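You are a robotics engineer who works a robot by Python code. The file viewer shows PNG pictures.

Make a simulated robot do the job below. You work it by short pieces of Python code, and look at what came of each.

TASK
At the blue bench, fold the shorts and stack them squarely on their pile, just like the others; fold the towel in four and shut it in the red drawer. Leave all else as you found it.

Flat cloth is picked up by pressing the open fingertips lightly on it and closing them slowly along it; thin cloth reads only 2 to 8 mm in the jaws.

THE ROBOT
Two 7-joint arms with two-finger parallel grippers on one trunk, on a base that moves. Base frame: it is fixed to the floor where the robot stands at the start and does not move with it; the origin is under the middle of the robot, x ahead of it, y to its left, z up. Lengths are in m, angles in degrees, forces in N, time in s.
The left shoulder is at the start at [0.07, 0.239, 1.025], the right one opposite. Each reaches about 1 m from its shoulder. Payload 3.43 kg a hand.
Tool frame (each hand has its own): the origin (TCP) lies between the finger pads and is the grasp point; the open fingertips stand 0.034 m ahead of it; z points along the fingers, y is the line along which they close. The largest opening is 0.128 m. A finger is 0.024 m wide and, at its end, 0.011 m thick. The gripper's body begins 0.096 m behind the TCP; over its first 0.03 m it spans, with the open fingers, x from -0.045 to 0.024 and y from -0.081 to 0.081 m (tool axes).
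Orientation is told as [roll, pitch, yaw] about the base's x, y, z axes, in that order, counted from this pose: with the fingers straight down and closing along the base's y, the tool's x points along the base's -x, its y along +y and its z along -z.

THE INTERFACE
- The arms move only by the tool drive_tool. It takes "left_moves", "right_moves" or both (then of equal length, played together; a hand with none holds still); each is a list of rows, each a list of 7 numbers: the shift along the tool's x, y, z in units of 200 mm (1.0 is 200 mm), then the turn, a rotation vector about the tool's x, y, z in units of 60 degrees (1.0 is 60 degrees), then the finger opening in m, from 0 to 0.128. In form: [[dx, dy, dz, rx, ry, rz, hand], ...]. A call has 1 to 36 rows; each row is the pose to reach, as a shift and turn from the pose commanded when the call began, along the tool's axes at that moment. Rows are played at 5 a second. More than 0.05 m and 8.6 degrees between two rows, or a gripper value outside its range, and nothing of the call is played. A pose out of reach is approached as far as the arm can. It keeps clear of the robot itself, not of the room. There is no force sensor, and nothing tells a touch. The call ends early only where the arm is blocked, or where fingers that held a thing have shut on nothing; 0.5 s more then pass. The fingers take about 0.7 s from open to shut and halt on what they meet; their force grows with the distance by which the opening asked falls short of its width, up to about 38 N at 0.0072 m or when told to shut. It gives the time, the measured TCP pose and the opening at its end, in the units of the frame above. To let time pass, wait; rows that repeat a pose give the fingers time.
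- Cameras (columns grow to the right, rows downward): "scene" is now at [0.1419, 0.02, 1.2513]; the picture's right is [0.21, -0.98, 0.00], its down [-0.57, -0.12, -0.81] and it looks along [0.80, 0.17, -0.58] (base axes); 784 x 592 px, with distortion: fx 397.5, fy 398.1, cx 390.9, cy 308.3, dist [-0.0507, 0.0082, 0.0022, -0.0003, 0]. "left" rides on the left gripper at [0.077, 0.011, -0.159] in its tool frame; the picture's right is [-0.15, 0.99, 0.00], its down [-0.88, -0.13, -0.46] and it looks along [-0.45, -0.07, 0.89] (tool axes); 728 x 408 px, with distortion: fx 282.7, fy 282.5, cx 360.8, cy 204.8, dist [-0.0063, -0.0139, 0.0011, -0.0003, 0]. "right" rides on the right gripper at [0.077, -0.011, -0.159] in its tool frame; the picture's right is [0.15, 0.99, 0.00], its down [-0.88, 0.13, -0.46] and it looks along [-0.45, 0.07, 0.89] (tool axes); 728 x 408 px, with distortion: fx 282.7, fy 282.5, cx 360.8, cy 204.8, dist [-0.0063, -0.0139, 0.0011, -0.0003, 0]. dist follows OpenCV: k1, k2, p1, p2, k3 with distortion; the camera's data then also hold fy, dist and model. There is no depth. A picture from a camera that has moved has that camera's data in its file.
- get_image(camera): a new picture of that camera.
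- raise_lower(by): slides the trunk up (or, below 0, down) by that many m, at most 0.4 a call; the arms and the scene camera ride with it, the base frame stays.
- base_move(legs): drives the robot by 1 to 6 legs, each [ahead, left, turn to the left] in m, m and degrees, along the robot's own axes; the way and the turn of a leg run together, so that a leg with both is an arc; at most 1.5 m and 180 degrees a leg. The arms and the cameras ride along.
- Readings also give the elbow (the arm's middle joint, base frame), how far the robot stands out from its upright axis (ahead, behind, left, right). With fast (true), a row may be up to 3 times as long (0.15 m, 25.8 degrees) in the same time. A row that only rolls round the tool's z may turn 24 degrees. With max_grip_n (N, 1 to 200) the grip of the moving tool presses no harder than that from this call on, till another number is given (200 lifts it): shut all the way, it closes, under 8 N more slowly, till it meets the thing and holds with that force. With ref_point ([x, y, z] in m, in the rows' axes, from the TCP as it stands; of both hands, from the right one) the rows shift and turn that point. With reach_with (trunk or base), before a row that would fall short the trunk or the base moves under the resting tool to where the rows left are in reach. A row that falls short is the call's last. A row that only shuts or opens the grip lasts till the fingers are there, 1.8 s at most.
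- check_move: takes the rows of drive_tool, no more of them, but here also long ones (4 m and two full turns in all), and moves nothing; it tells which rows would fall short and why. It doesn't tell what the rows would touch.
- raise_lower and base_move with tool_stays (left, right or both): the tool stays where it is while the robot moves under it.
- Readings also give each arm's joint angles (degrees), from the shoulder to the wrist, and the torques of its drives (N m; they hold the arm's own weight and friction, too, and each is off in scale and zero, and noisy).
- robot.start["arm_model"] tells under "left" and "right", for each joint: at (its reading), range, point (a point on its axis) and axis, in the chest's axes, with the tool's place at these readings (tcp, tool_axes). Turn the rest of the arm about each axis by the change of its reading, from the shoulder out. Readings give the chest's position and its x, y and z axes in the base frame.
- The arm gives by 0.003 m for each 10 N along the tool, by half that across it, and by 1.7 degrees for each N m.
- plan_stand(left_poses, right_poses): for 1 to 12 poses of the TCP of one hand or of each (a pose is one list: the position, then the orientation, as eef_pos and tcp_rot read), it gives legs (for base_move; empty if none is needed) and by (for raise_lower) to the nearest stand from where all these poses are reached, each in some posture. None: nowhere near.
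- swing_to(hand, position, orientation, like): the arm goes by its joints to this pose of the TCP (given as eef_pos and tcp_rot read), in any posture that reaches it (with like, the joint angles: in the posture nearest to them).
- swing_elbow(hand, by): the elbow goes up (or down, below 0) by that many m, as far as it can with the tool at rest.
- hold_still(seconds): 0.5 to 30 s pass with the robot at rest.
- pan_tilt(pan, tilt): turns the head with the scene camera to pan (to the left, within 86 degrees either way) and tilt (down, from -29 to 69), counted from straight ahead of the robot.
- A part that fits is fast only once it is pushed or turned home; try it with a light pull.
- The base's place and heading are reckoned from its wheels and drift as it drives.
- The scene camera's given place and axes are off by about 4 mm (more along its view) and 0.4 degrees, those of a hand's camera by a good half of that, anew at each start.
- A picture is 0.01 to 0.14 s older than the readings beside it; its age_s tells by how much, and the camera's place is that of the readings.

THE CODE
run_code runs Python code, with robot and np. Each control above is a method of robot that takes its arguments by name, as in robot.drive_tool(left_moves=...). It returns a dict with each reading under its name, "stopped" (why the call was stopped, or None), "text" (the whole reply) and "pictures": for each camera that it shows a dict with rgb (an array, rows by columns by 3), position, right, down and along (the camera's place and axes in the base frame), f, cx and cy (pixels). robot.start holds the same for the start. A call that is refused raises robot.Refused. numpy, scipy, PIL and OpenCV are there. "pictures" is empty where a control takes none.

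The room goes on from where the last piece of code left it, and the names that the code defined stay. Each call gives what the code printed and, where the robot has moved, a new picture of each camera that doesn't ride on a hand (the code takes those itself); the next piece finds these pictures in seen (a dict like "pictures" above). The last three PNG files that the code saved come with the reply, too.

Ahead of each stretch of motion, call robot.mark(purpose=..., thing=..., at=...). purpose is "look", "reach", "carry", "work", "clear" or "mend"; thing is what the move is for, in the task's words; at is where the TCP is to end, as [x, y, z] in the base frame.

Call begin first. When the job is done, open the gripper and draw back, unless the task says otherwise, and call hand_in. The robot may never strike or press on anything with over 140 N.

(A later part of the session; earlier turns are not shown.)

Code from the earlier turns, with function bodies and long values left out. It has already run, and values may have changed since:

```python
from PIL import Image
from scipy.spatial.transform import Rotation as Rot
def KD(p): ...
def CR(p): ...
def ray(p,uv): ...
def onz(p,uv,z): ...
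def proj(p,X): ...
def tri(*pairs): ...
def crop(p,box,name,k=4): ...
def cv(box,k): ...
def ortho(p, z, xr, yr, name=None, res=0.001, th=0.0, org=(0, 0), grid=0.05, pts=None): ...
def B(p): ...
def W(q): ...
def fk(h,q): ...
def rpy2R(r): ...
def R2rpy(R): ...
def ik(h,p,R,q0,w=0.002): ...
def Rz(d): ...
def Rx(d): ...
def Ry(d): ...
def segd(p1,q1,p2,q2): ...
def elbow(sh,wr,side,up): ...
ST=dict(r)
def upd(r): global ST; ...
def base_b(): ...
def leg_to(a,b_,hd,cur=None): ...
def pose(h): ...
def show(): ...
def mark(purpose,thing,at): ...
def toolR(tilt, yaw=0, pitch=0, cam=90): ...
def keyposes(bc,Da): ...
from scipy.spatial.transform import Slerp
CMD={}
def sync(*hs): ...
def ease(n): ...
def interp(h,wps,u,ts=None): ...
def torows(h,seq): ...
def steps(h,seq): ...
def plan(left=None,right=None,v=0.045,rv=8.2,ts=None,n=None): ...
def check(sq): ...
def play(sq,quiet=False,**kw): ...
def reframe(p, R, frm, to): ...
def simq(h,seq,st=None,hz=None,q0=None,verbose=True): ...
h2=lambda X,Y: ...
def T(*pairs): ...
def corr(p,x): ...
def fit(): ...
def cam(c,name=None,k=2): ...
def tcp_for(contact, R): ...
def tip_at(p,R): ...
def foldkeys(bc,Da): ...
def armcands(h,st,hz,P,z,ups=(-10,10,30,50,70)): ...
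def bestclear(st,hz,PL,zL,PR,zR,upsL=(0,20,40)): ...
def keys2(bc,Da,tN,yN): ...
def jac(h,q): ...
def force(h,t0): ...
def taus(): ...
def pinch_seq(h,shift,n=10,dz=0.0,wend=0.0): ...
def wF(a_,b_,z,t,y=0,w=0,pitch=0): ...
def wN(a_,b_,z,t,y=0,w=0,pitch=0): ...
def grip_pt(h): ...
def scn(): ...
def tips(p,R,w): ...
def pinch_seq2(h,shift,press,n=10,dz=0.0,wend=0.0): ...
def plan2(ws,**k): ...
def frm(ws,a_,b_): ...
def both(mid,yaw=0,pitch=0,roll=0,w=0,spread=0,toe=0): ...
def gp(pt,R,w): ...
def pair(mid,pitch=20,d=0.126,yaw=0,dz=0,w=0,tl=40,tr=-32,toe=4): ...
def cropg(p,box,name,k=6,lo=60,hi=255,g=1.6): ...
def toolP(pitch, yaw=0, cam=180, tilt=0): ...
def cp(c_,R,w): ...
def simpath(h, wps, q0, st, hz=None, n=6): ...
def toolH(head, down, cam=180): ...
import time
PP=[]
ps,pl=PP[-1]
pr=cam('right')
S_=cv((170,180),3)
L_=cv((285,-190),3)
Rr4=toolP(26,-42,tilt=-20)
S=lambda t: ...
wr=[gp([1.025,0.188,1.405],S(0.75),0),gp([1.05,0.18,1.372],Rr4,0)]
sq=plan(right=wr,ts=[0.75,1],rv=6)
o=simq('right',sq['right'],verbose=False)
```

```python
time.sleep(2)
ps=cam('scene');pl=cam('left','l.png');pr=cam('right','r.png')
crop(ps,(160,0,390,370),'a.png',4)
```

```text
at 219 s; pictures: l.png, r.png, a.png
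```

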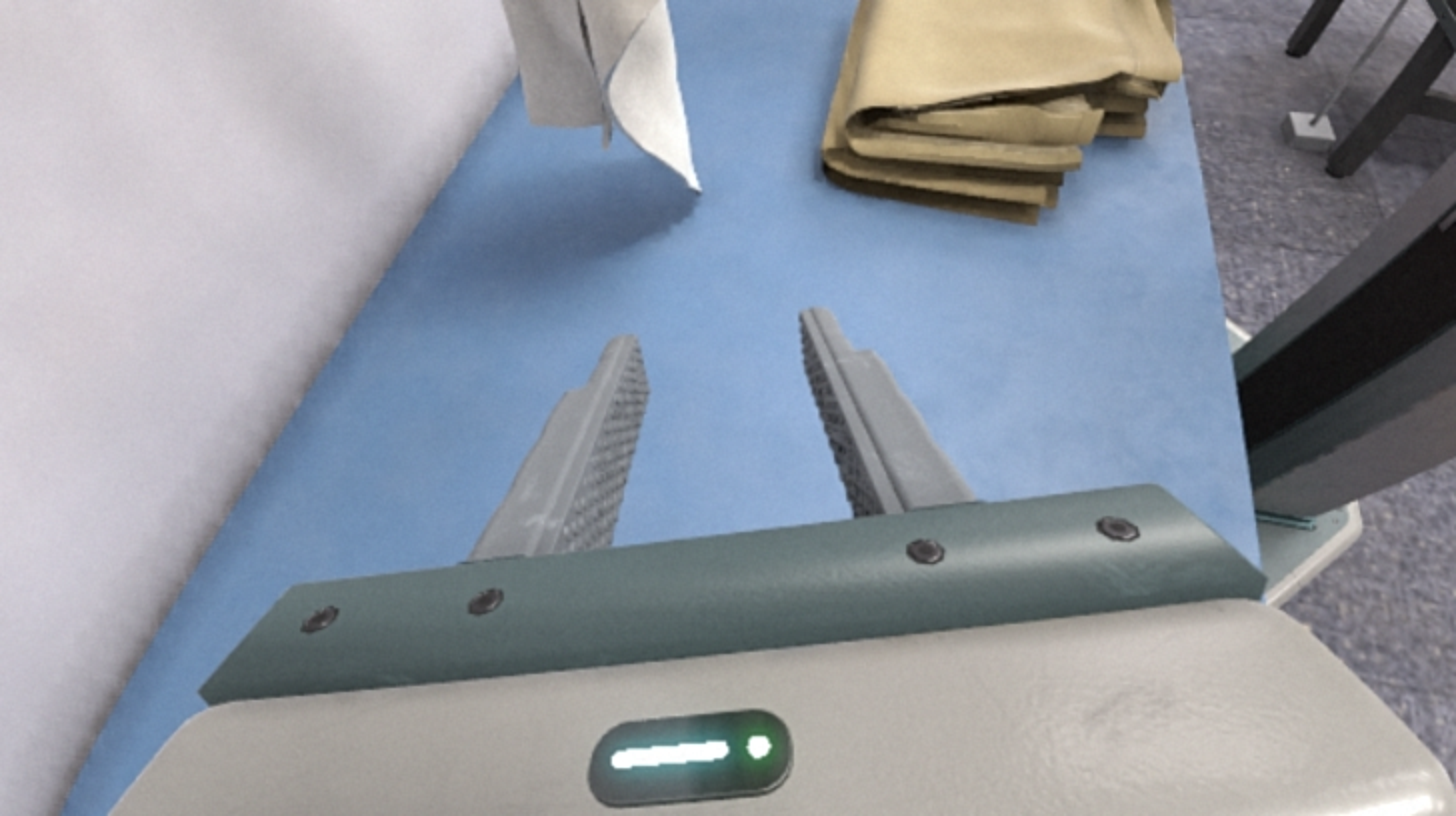

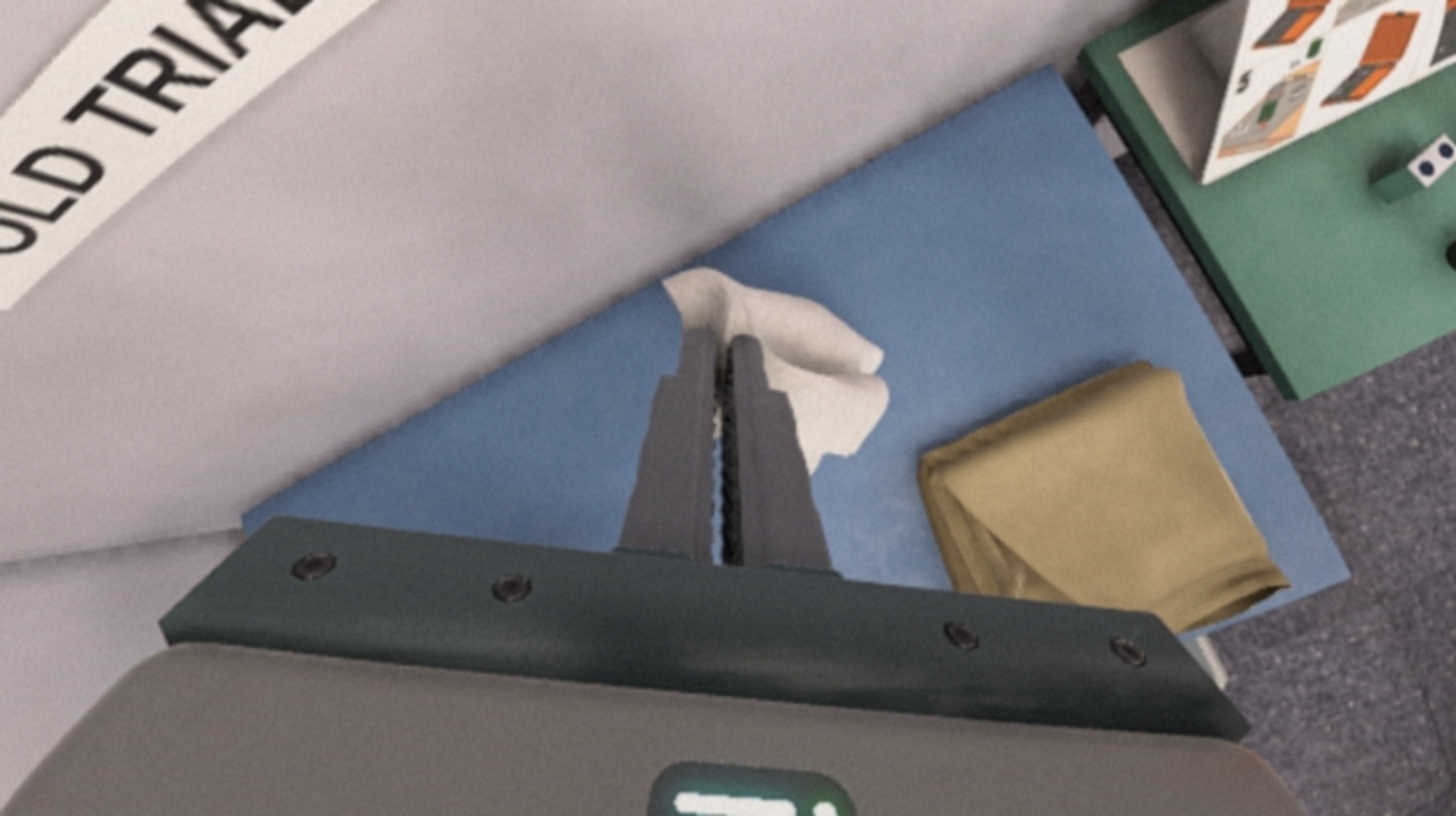

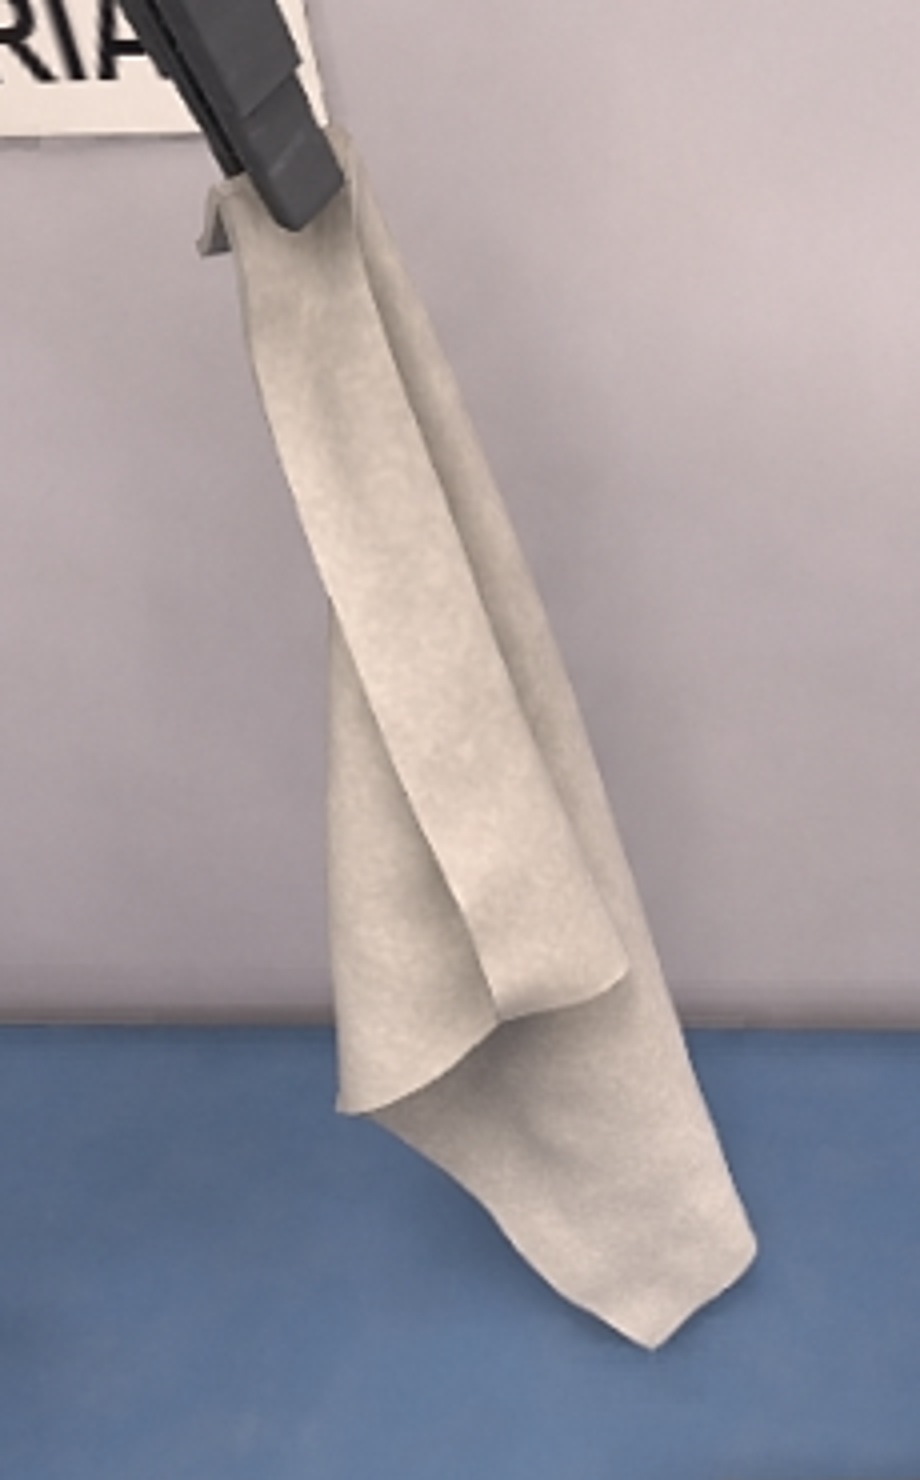

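```python
crop(pl,(240,0,370,110),'b.png',11)
S_=cv((160,0),4)
print('c2',T((ps,S_(653,1350)),(pl,h2(698,192))))
for z in (0.91,0.92,0.93):
    X=onz(pl,h2(607,148),z);print('c4',B(X).round(3),(np.array(proj(ps,X))-[160,0])*4)
    X=onz(pl,h2(533,126),z-0.015);print('A',B(X).round(3),(np.array(proj(ps,X))-[160,0])*4)
# the far hem: match left-camera points to the scene silhouette
sil=np.array([(370,1115),(420,1150),(480,1200),(520,1255),(560,1295),(610,1325),(653,1350)],float)
def match(uvl,curve,pa,pb,conv):
    best=None
    for i in range(len(curve)-1):
        for t in np.linspace(0,1,20):
            X,e=T((pa,uvl),(pb,conv(*(curve[i]*(1-t)+curve[i+1]*t))))
            if best is None or e[0]<best[1][0]:best=(X,e)
    return best
sil=np.vstack([[(500,1020),(420,1085),(340,1110)],sil])
for uv in [(660,5),(630,40),(609,85),(615,118),(640,148),(675,170)]:print(uv,match(h2(*uv),sil,pl,ps,S_))
```

```text
c2 (array([1.0539, 0.1333, 0.8073]), [0.0038, 0.0038])
c4 [1.088 0.205 0.91 ] [[ 500.6526 1163.8213]]
A [1.174 0.168 0.895] [[ 600.8843 1076.0105]]
c4 [1.08  0.217 0.92 ] [[ 470.6697 1160.701 ]]
A [1.163 0.18  0.905] [[ 572.5342 1075.0873]]
c4 [1.073 0.229 0.93 ] [[ 439.7859 1157.4907]]
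A [1.152 0.193 0.915] [[ 543.2693 1074.1415]]
(660, 5) (array([1.0098, 0.2381, 1.024 ]), [0.0, 0.0])
(630, 40) (array([1.029 , 0.2415, 1.0084]), [0.0001, 0.0001])
(609, 85) (array([1.0439, 0.2507, 0.9892]), [0.0, 0.0])
(615, 118) (array([1.0563, 0.2345, 0.9567]), [0.0001, 0.0001])
(640, 148) (array([1.0586, 0.2111, 0.9172]), [0.0001, 0.0001])
(675, 170) (array([1.0466, 0.1899, 0.8824]), [0.0002, 0.0002])
at 219 s; pictures: b.png
```

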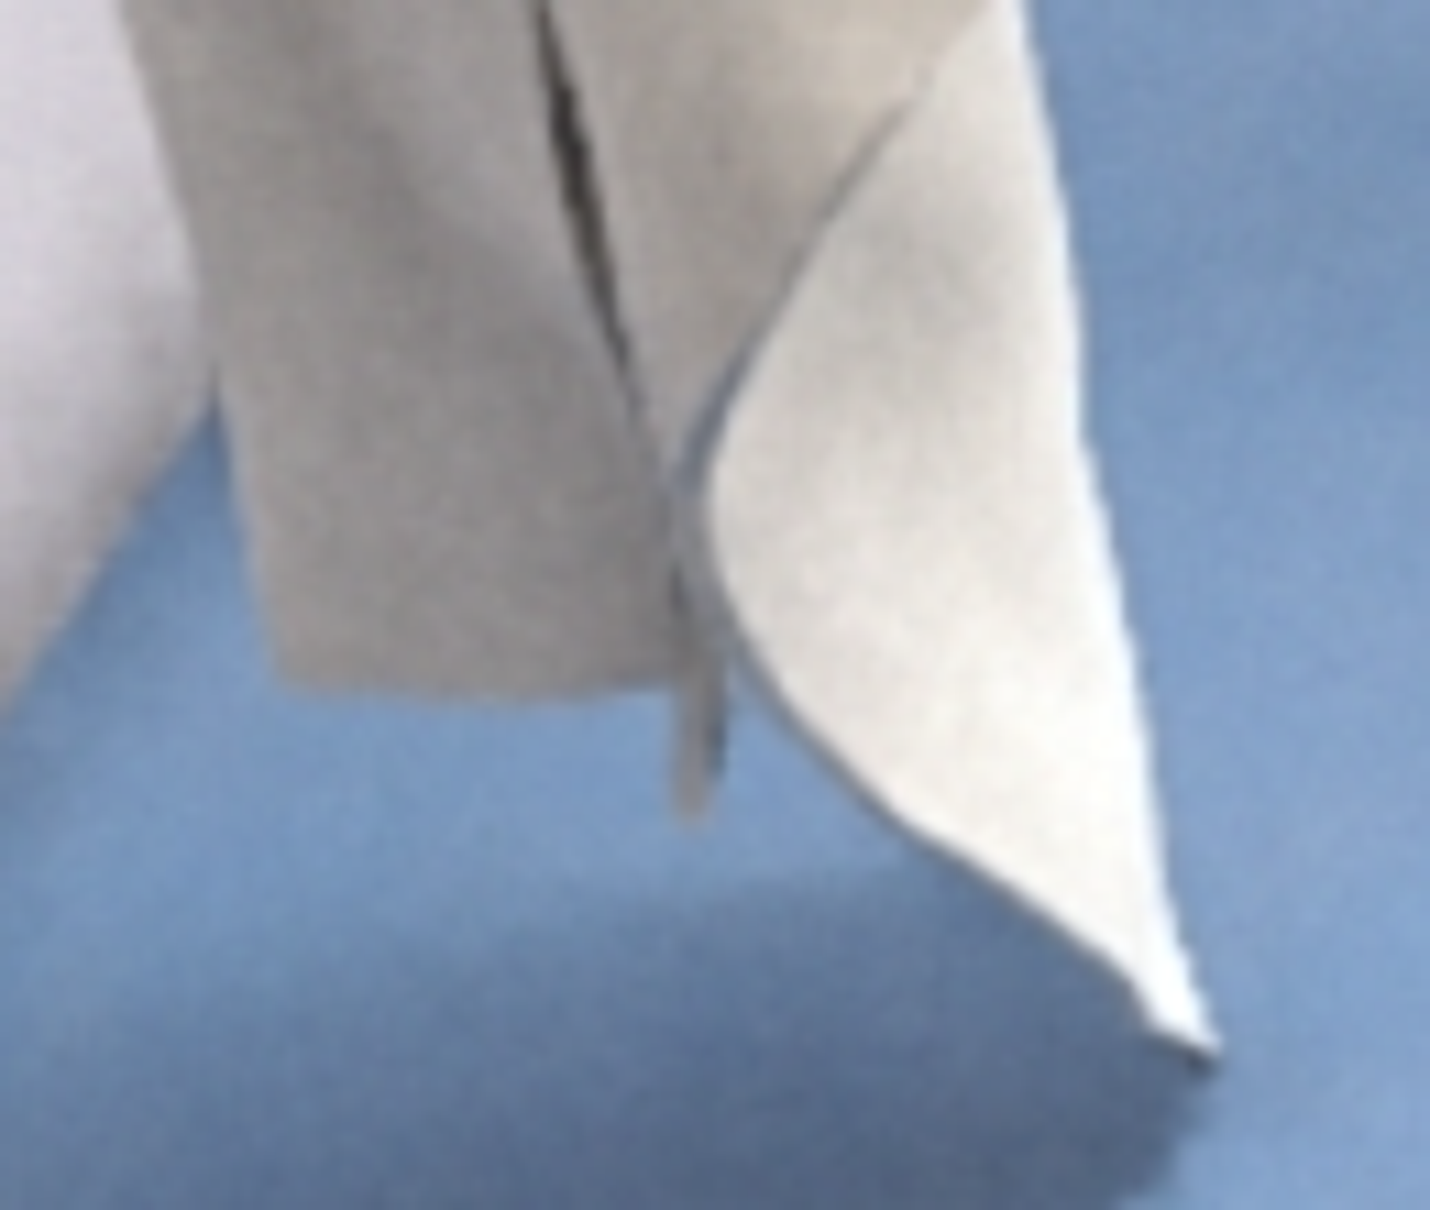

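```python
Rl3=toolH(-66,25)
wr=[gp([1.056,0.187,1.345],Rr4,0),gp([1.082,0.213,1.335],toolP(28,-40,tilt=-20),0)]
S=lambda t:Slerp([0,1],Rot.from_matrix([CMD['left'][1],Rl3]))(t).as_matrix()
wl=[gp([0.99,0.39,0.975],S(0.45),0.05),gp([1.065,0.335,0.945],Rl3,0.04)]
sq=plan(left=wl,right=wr,ts=[0.45,1],n=10)
o=simq('right',sq['right']);o2=simq('left',sq['left'])
mark('reach','towel',[1.11,0.25,0.91])
if max(x[1] for x in o+o2)<0.002: play(sq)
time.sleep(1.5)
```

```text
2 [ 117.  -15.  -80.   56. -101.   98.  107.] 0.0 [ 0.81 -0.12  1.47]
5 [ 115.  -16.  -81.   54. -103.   96.  106.] 0.0 [ 0.81 -0.1   1.46]
8 [ 115.  -20.  -82.   46. -104.   94.  101.] 0.0 [ 0.8  -0.08  1.46]
9 [ 115.  -21.  -83.   45. -103.   93.  100.] 0.0 [ 0.8  -0.07  1.46]
2 [ 50.  76. -64.  86. 141. -59.  94.] 0.0 [0.55 0.63 1.21]
5 [ 50.  67. -63.  78. 142. -57.  93.] 0.0 [0.6  0.6  1.17]
8 [ 51.  60. -63.  72. 142. -55.  91.] 0.0 [0.64 0.58 1.14]
9 [ 51.  59. -63.  71. 143. -55.  91.] 0.0 [0.64 0.57 1.14]
t 221.6 stopped None base [ 0.3798 -0.0195  0.6   ] chest z 1.284
left [1.0554 0.3573 0.9568] rpy [  0.3  64.8 114.2] w 0.0407 elbow [0.639 0.578 1.146] 
   q [51.4, 59.9, -64.1, 73.8, 142.6, -53.4, 92.1] tau [20.53, 12.34, 10.17, 3.17, 0.76, 0.17, 0.05]
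right [1.0672 0.2138 1.359 ] rpy [-20.3  27.9 139.8] w 0.0039 elbow [ 0.803 -0.085  1.46 ] 
   q [115.7, -18.9, -81.9, 48.8, -103.8, 94.0, 102.2] tau [25.43, 10.22, 7.27, -0.38, -0.51, -0.65, 0.16]
err left [ 0.0007 -0.0008 -0.    ]
err right [0.0008 0.0002 0.0008]
at 222 s; pictures: scene
```

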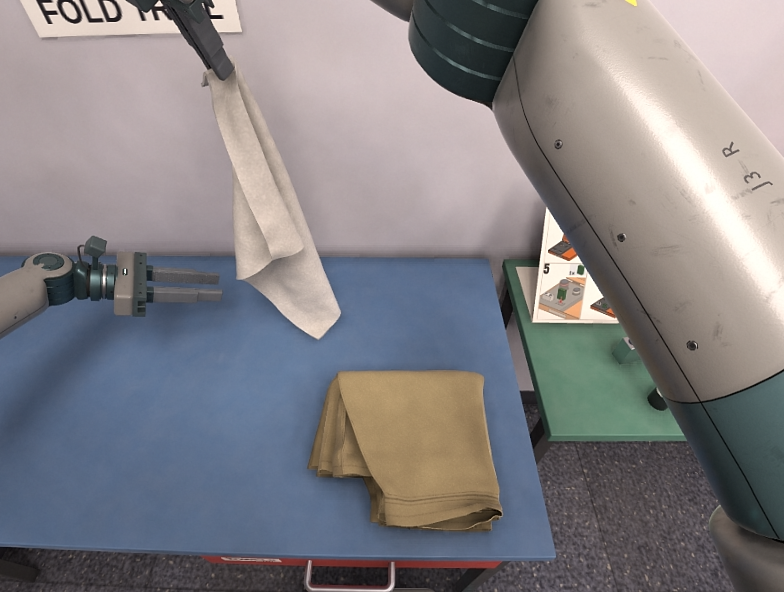

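```python
ps=cam('scene');pl=cam('left','l.png')
crop(ps,(170,200,370,370),'a.png',7)
```

```text
at 224 s; pictures: l.png, a.png
```

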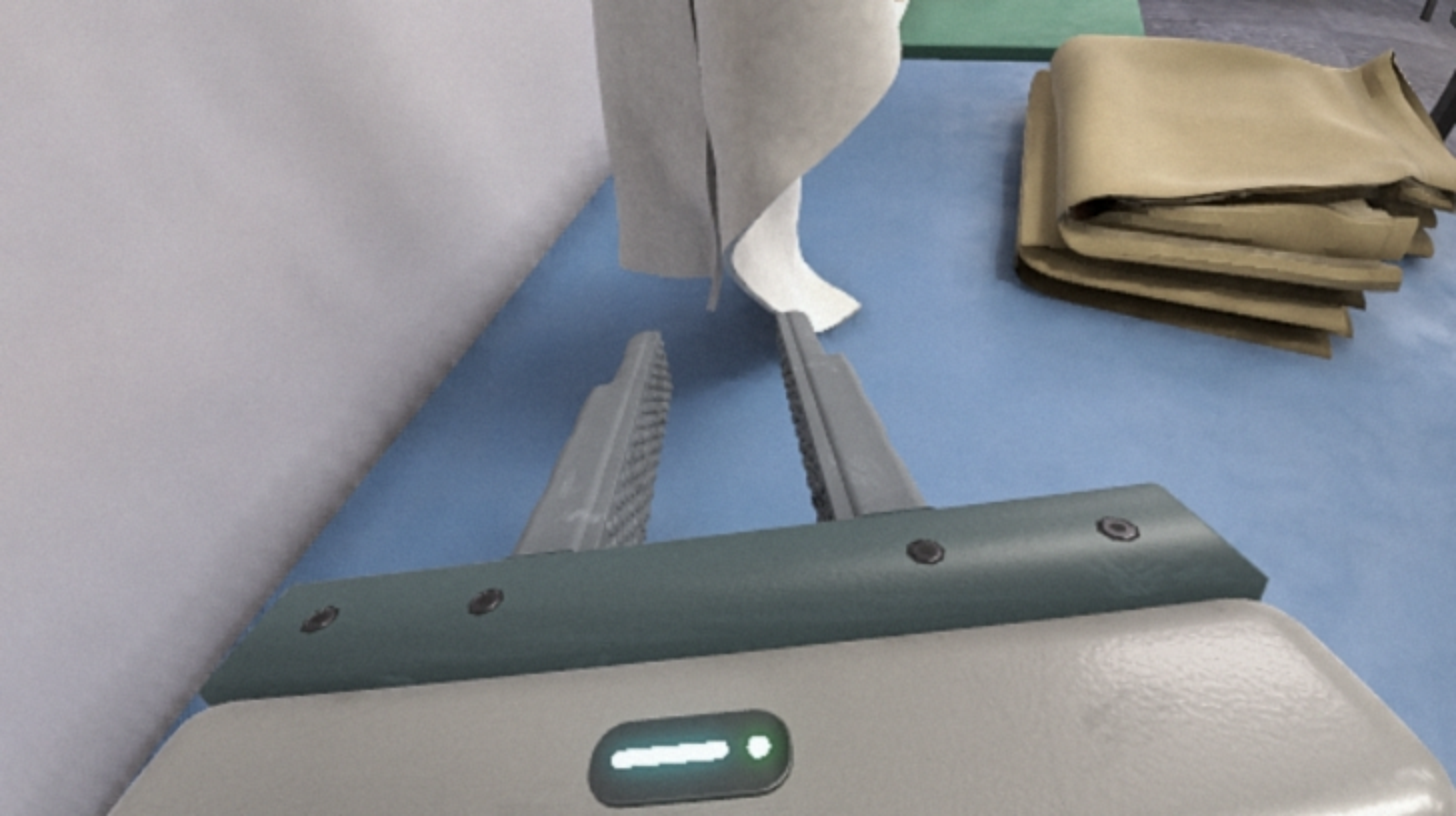

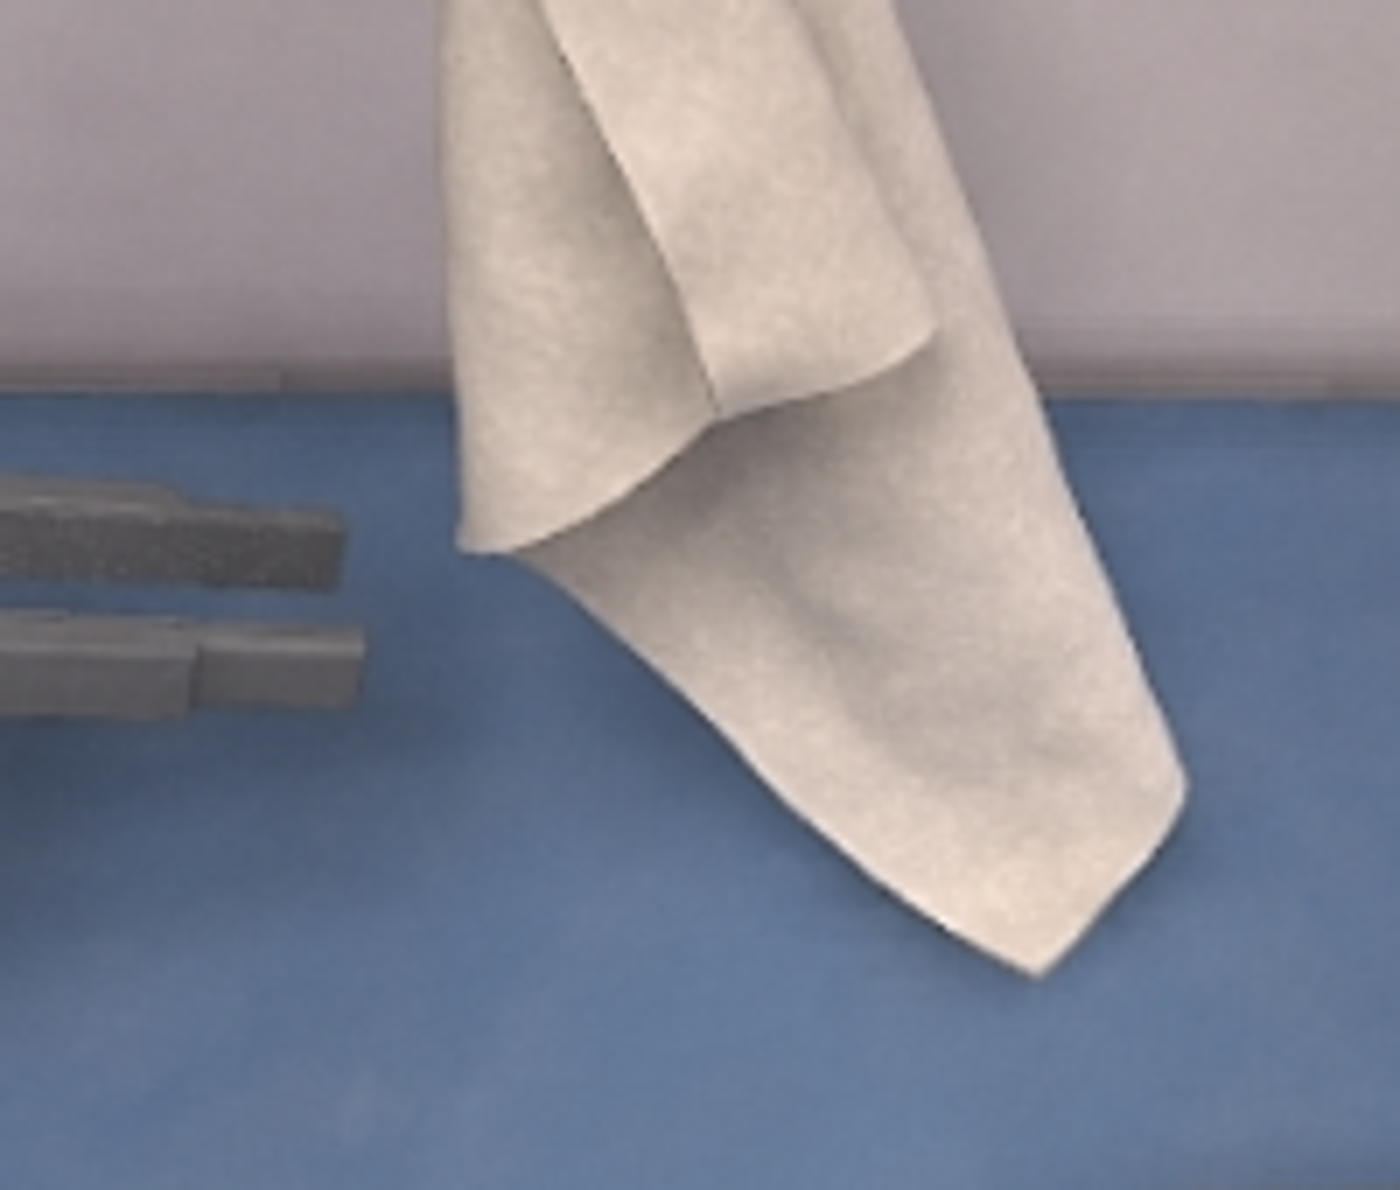

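```python
crop(pl,(300,40,440,180),'b.png',9)
S_=cv((170,200),7)
sil=np.array([(460,548),(515,550),(570,590),(640,655),(710,720),(780,795),(860,865),(950,930),(1040,978)],float)
for uv in [(745,228),(731,250),(736,272),(752,292),(775,312)]:print(uv,match(h2(*uv),sil,pl,ps,S_))
for z in (0.87,0.88,0.89):
    X=onz(pl,h2(711,311),z);print('c4',B(X).round(3),(np.array(proj(ps,X))-[170,200])*7)
for uv,z in (((715,278),0.878),((620,267),0.865),((714,240),0.92),((711,150),0.97)):print(uv,B(onz(pl,h2(*uv),z)).round(3))
print(B(pl['position']))
```

```text
(745, 228) (array([1.0752, 0.2772, 0.9595]), [0.0011, 0.0011])
(731, 250) (array([1.0815, 0.2811, 0.9519]), [0.0, 0.0])
(736, 272) (array([1.0859, 0.2697, 0.9307]), [0.0001, 0.0001])
(752, 292) (array([1.0849, 0.2564, 0.9076]), [0.0001, 0.0001])
(775, 312) (array([1.081 , 0.2366, 0.877 ]), [0.0001, 0.0001])
c4 [1.12  0.237 0.87 ] [[748.3108 651.7781]]
c4 [1.115 0.247 0.88 ] [[707.2188 641.1835]]
c4 [1.11  0.256 0.89 ] [[665.128  630.3322]]
(715, 278) [1.124 0.217 0.878]
(620, 267) [1.199 0.205 0.865]
(714, 240) [1.111 0.236 0.92 ]
(711, 150) [1.104 0.238 0.97 ]
[1.0002 0.4567 1.0946]
at 224 s; pictures: b.png
```

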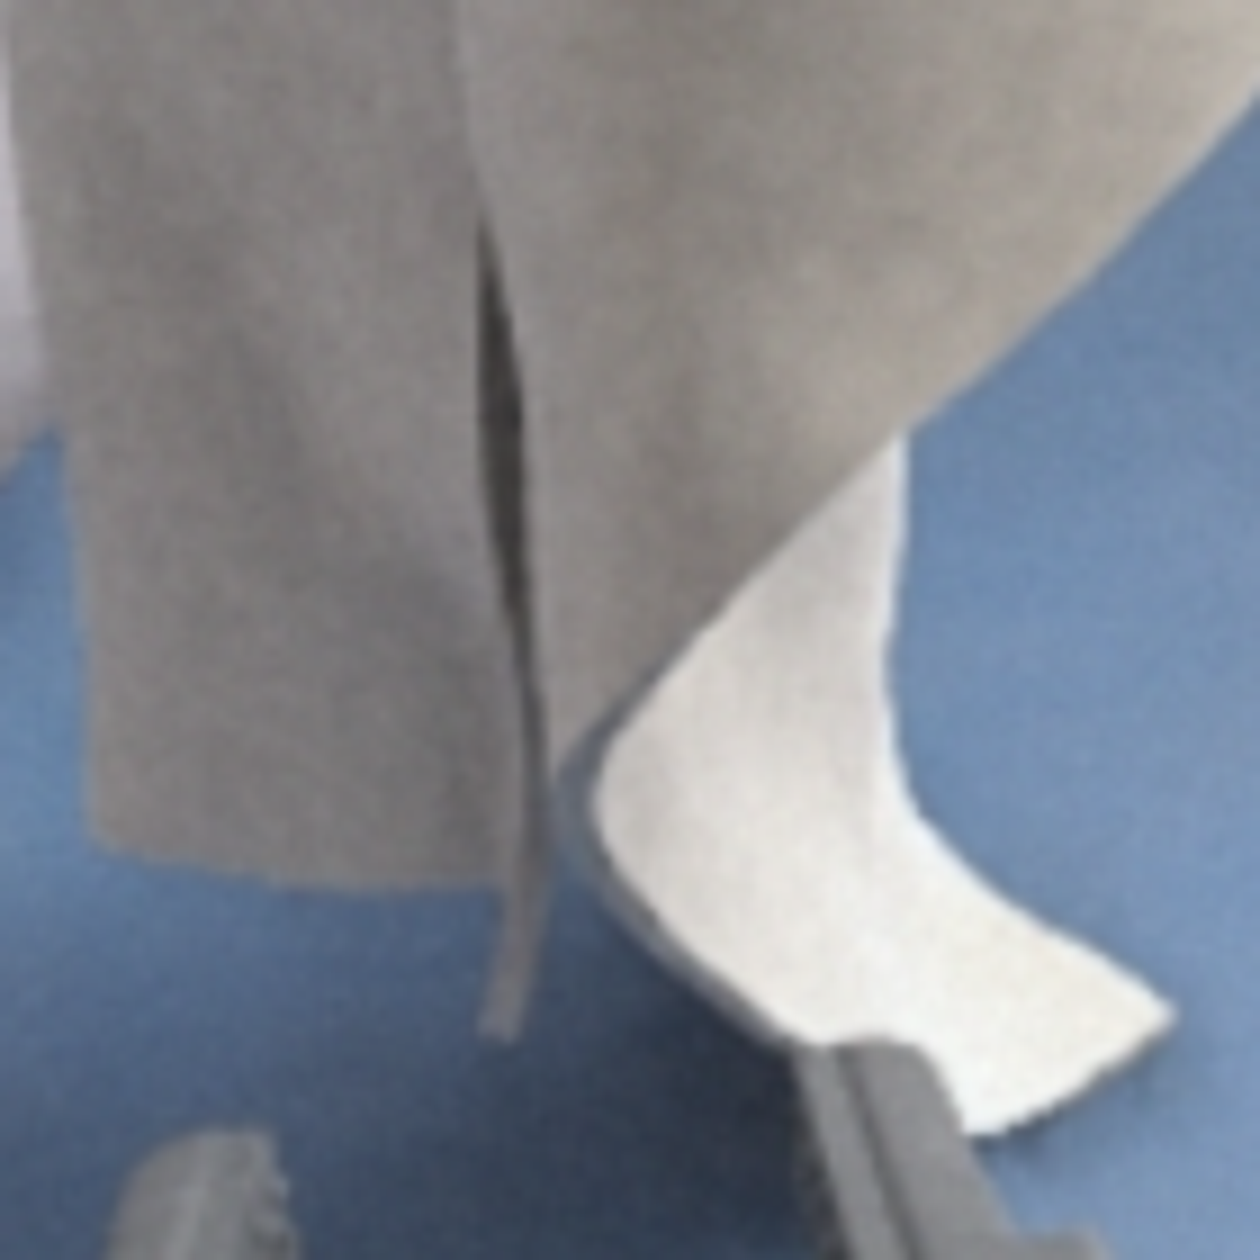

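```python
Rl4=toolH(-82,15);dv=Rl4[:,2]
tip=np.array([1.1245,0.218,0.896])
g=tip-0.006*dv
wl=[gp(g-0.088*dv+[0.002,0,0.002],Slerp([0,1],Rot.from_matrix([CMD['left'][1],Rl4]))(0.8).as_matrix(),0.032),gp(g-0.05*dv,Rl4,0.03),gp(g,Rl4,0.03)]
sq=plan(left=wl,ts=[0.42,0.68,1],n=11)
o2=simq('left',sq['left'])
for p,R_,w in sq['left']:
    y=R_[:,1]*np.sign(R_[0,1]);print((p+0.034*R_[:,2]-y*(w/2+0.011)).round(3))
mark('reach','towel',wl[-1][0])
if max(x[1] for x in o2)<0.002: play(sq)
ps=cam('scene');pl=cam('left','l.png')
crop(ps,(170,200,370,370),'a.png',7)
```

```text
2 [ 54.  49. -63.  53. 145. -69.  83.] 0.0 [0.7  0.53 1.12]
5 [ 62.  29. -64.  13. 145. -93.  67.] 0.0001 [0.79 0.41 1.12]
8 [ 60.  27. -63.  18. 145. -88.  68.] 0.0 [0.79 0.39 1.1 ]
10 [ 59.  28. -63.  21. 145. -86.  69.] 0.0 [0.79 0.4  1.1 ]
[1.045 0.317 0.941]
[1.055 0.316 0.937]
[1.069 0.312 0.932]
[1.083 0.305 0.926]
[1.089 0.296 0.92 ]
[1.091 0.28  0.914]
[1.092 0.261 0.909]
[1.095 0.243 0.903]
[1.097 0.229 0.899]
[1.098 0.219 0.897]
[1.099 0.214 0.896]
at 224 s; pictures: l.png, a.png
```

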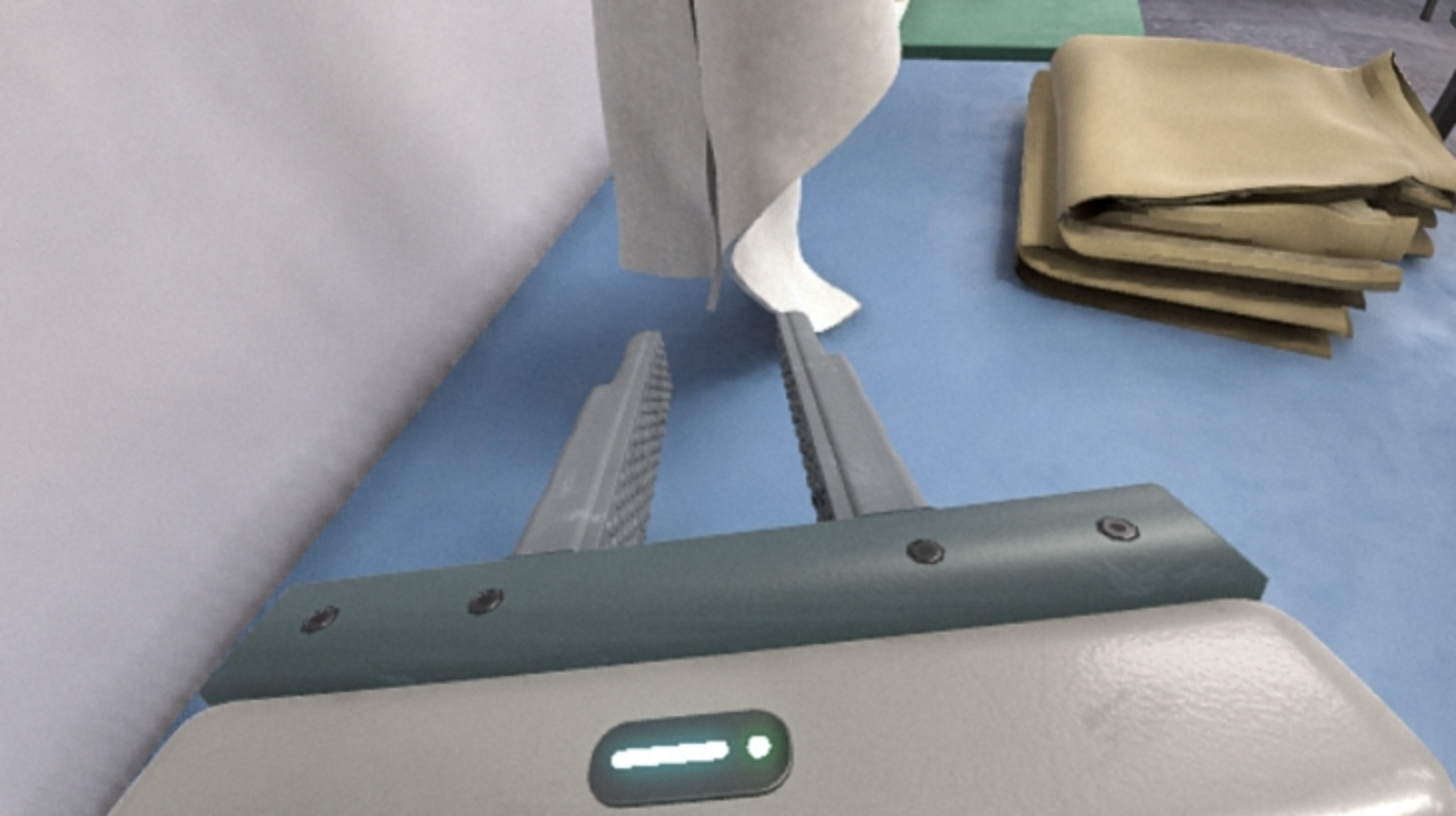

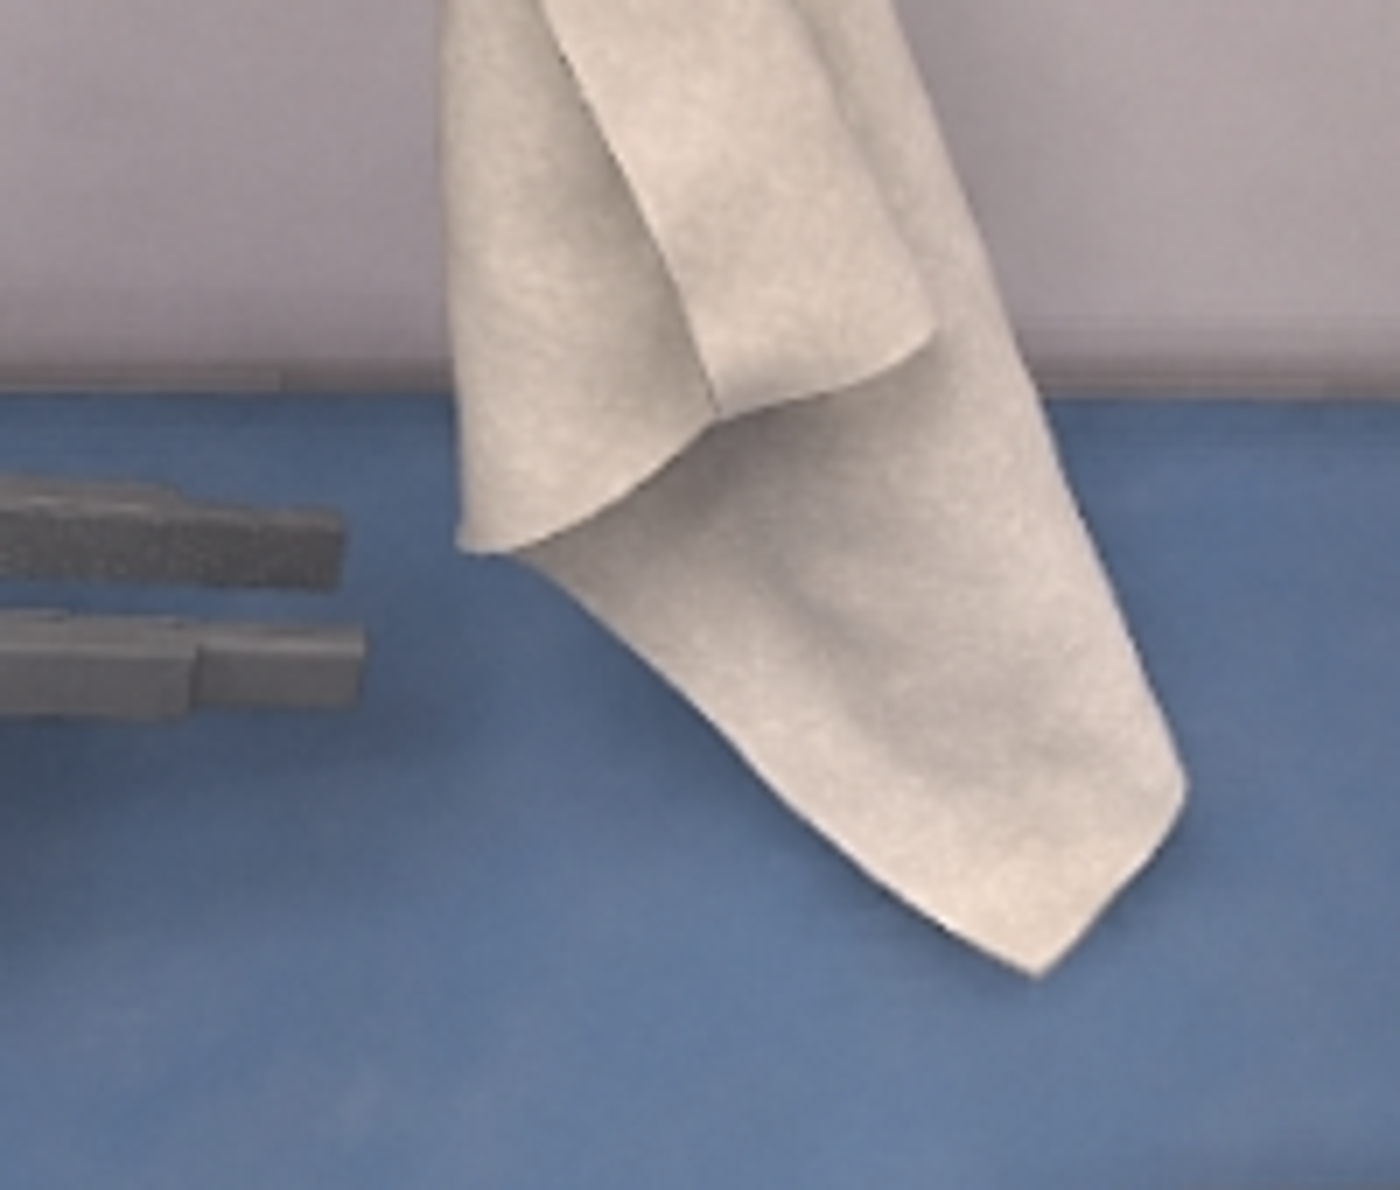

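```python
Rl4=toolH(-73,18);dv=Rl4[:,2];da=toolH(-82,15)[:,2]
tip=np.array([1.1245,0.220,0.896])
g=tip-0.006*dv
wl=[gp(g-0.088*da+[0.002,0,0.002],Slerp([0,1],Rot.from_matrix([CMD['left'][1],Rl4]))(0.8).as_matrix(),0.032),gp(g-0.05*da,Rl4,0.03),gp(g,Rl4,0.03)]
sq=plan(left=wl,ts=[0.42,0.68,1],n=11)
o2=simq('left',sq['left'])
if max(x[1] for x in o2)<0.002 and min(x[0][3] for x in o2)>30: play(sq)
ps=cam('scene');pl=cam('left','l.png')
crop(ps,(170,200,370,370),'a.png',7)
```

```text
2 [ 53.  52. -63.  59. 144. -62.  86.] 0.0 [0.68 0.54 1.13]
5 [ 54.  43. -62.  46. 146. -70.  79.] 0.0 [0.72 0.49 1.1 ]
8 [ 53.  40. -62.  49. 145. -65.  80.] 0.0 [0.73 0.48 1.09]
10 [ 53.  39. -63.  50. 145. -63.  80.] 0.0 [0.73 0.47 1.09]
t 226.1 stopped None base [ 0.3798 -0.0195  0.6   ] chest z 1.2846
left [1.1156 0.2507 0.9059] rpy [ -0.1  72.2 106.8] w 0.0306 elbow [0.721 0.476 1.078] 
   q [50.5, 39.8, -57.8, 53.3, 140.4, -62.8, 82.9] tau [25.45, 8.3, 7.91, 4.92, 0.82, -0.06, -0.1]
right [1.0674 0.2137 1.359 ] rpy [-20.3  27.9 139.8] w 0.0039 elbow [ 0.803 -0.085  1.46 ] 
   q [115.7, -19.0, -81.9, 48.8, -103.8, 94.0, 102.3] tau [24.77, 9.96, 7.36, -0.16, -0.43, -0.61, 0.15]
err left [ 0.0005 -0.0002 -0.0006]
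at 228 s; pictures: scene, l.png, a.png
```

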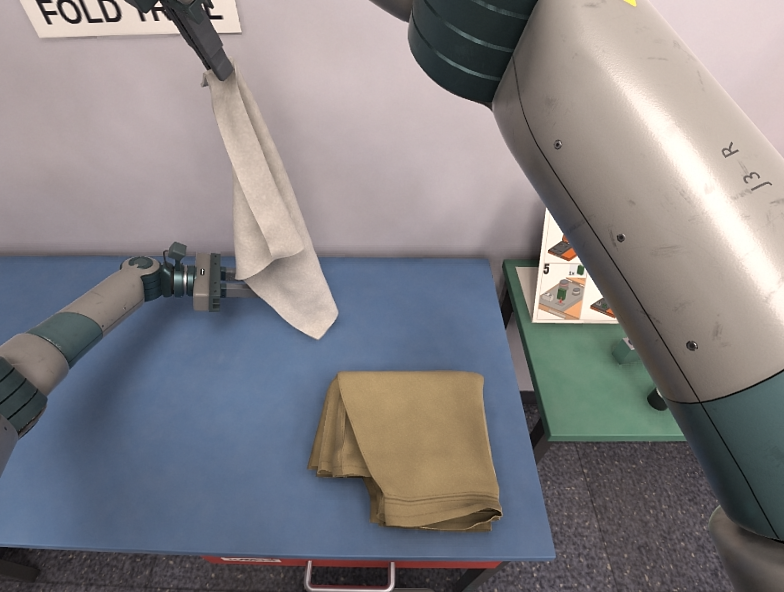

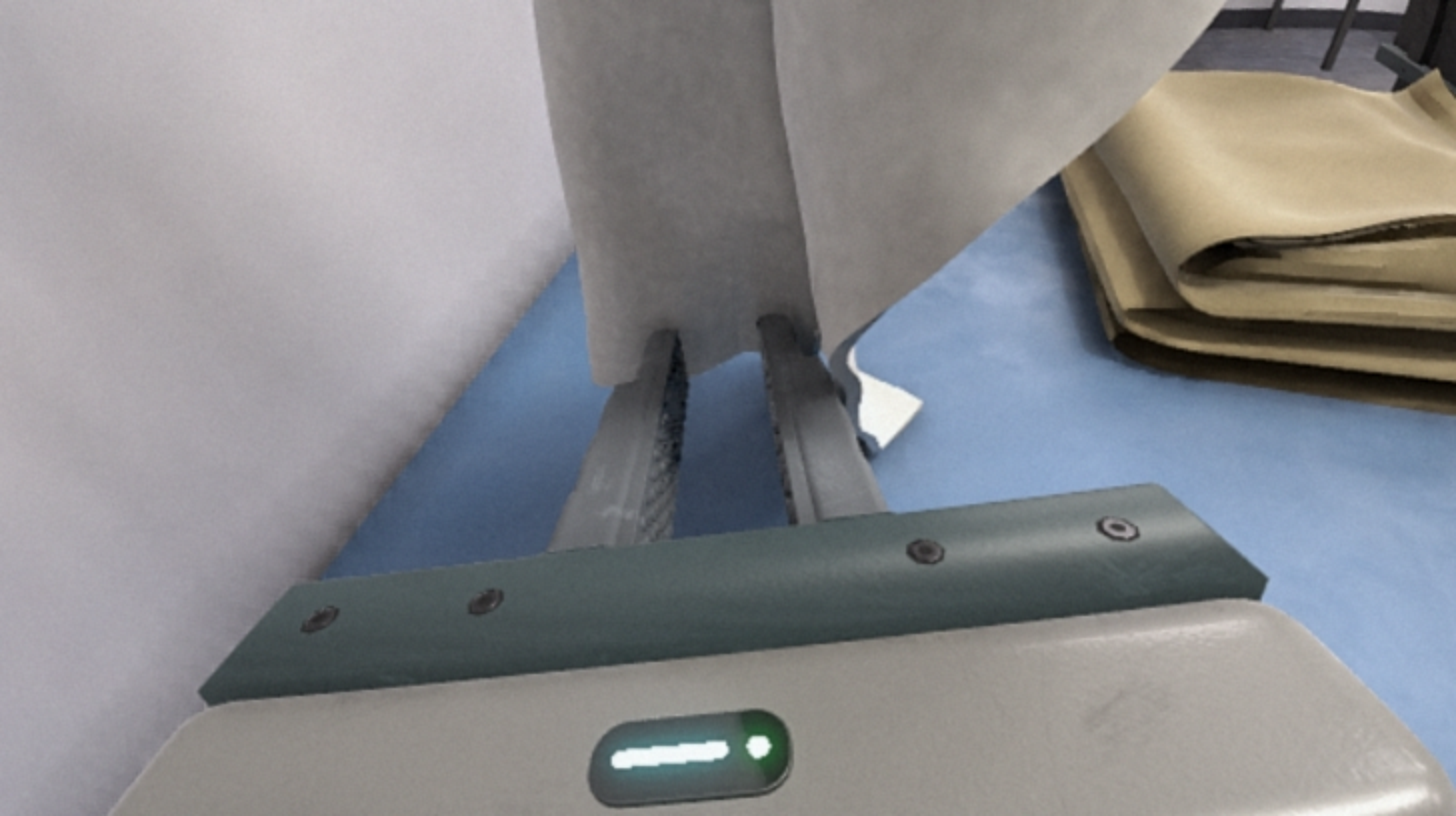

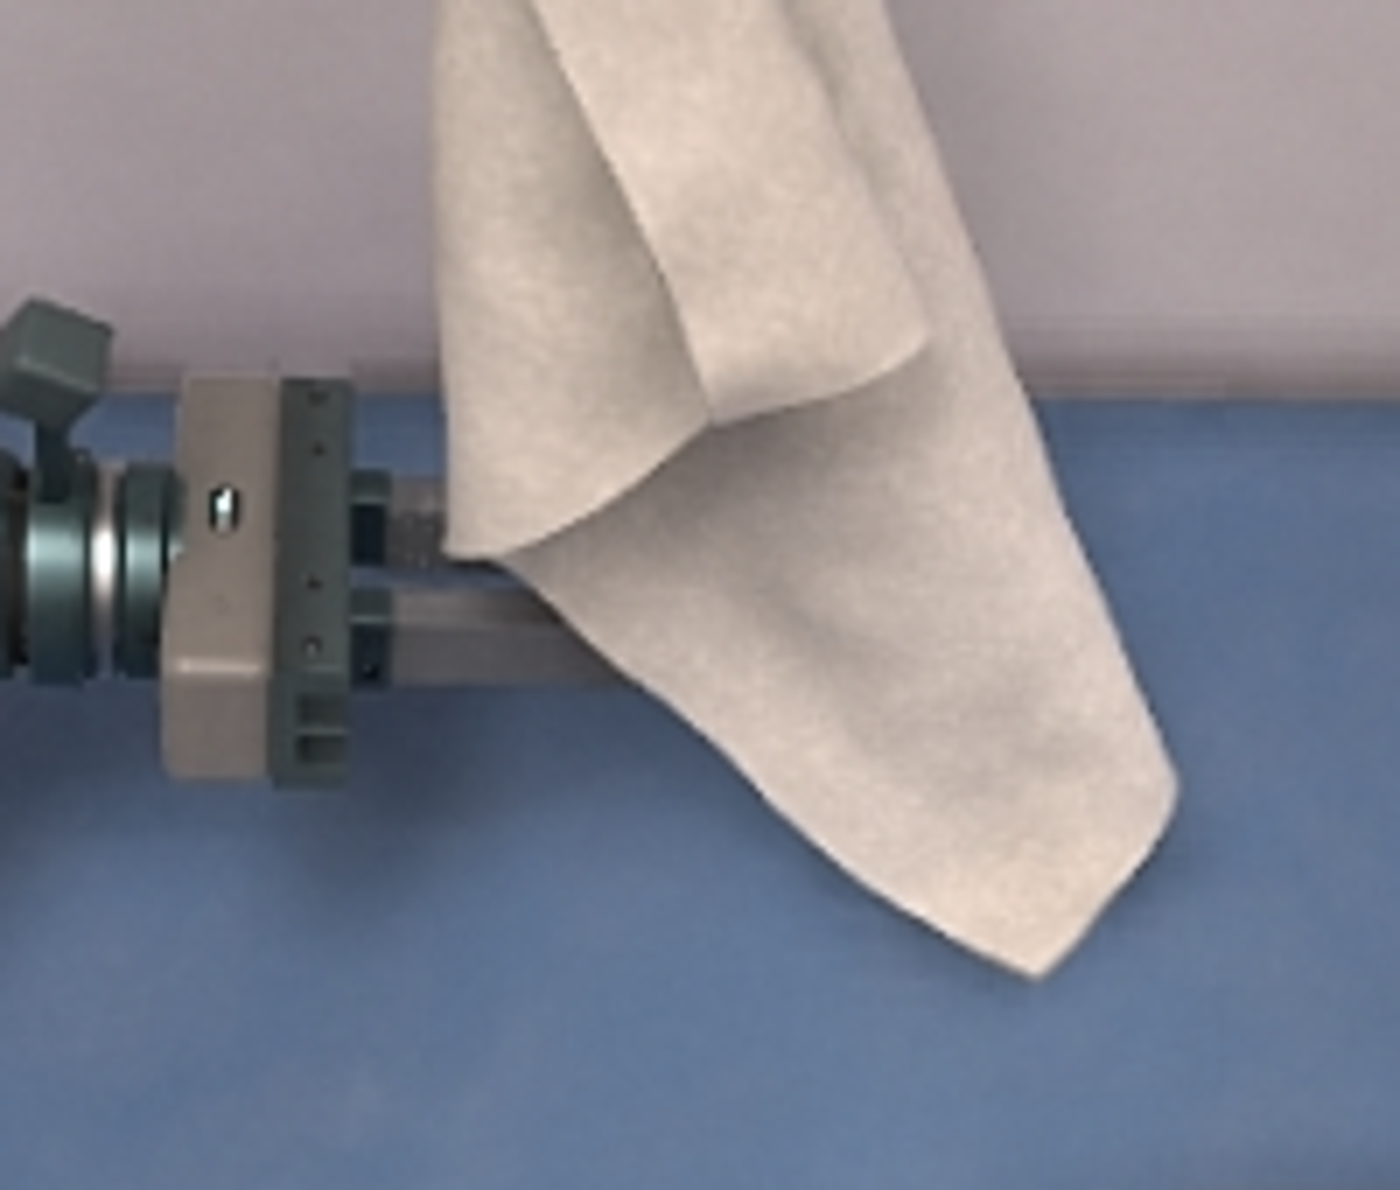

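```python
im=Image.fromarray(pl['rgb']).crop((280,100,480,250)).resize((1400,1050),Image.BICUBIC)
a_=np.array(im).astype(float);Image.fromarray(np.clip((a_/255)**0.6*300-20,0,255).astype(np.uint8)).save('b.png')
for uv in [(815,350),(750,351),(690,375),(600,385)]:print(uv,[B(onz(pl,h2(*uv),z)).round(3) for z in (0.865,0.88)])
```

```text
(815, 350) [array([1.099, 0.177, 0.865]), array([1.096, 0.195, 0.88 ])]
(750, 351) [array([1.128, 0.18 , 0.865]), array([1.122, 0.198, 0.88 ])]
(690, 375) [array([1.151, 0.199, 0.865]), array([1.144, 0.214, 0.88 ])]
(600, 385) [array([1.191, 0.209, 0.865]), array([1.18 , 0.224, 0.88 ])]
at 228 s; pictures: b.png
```

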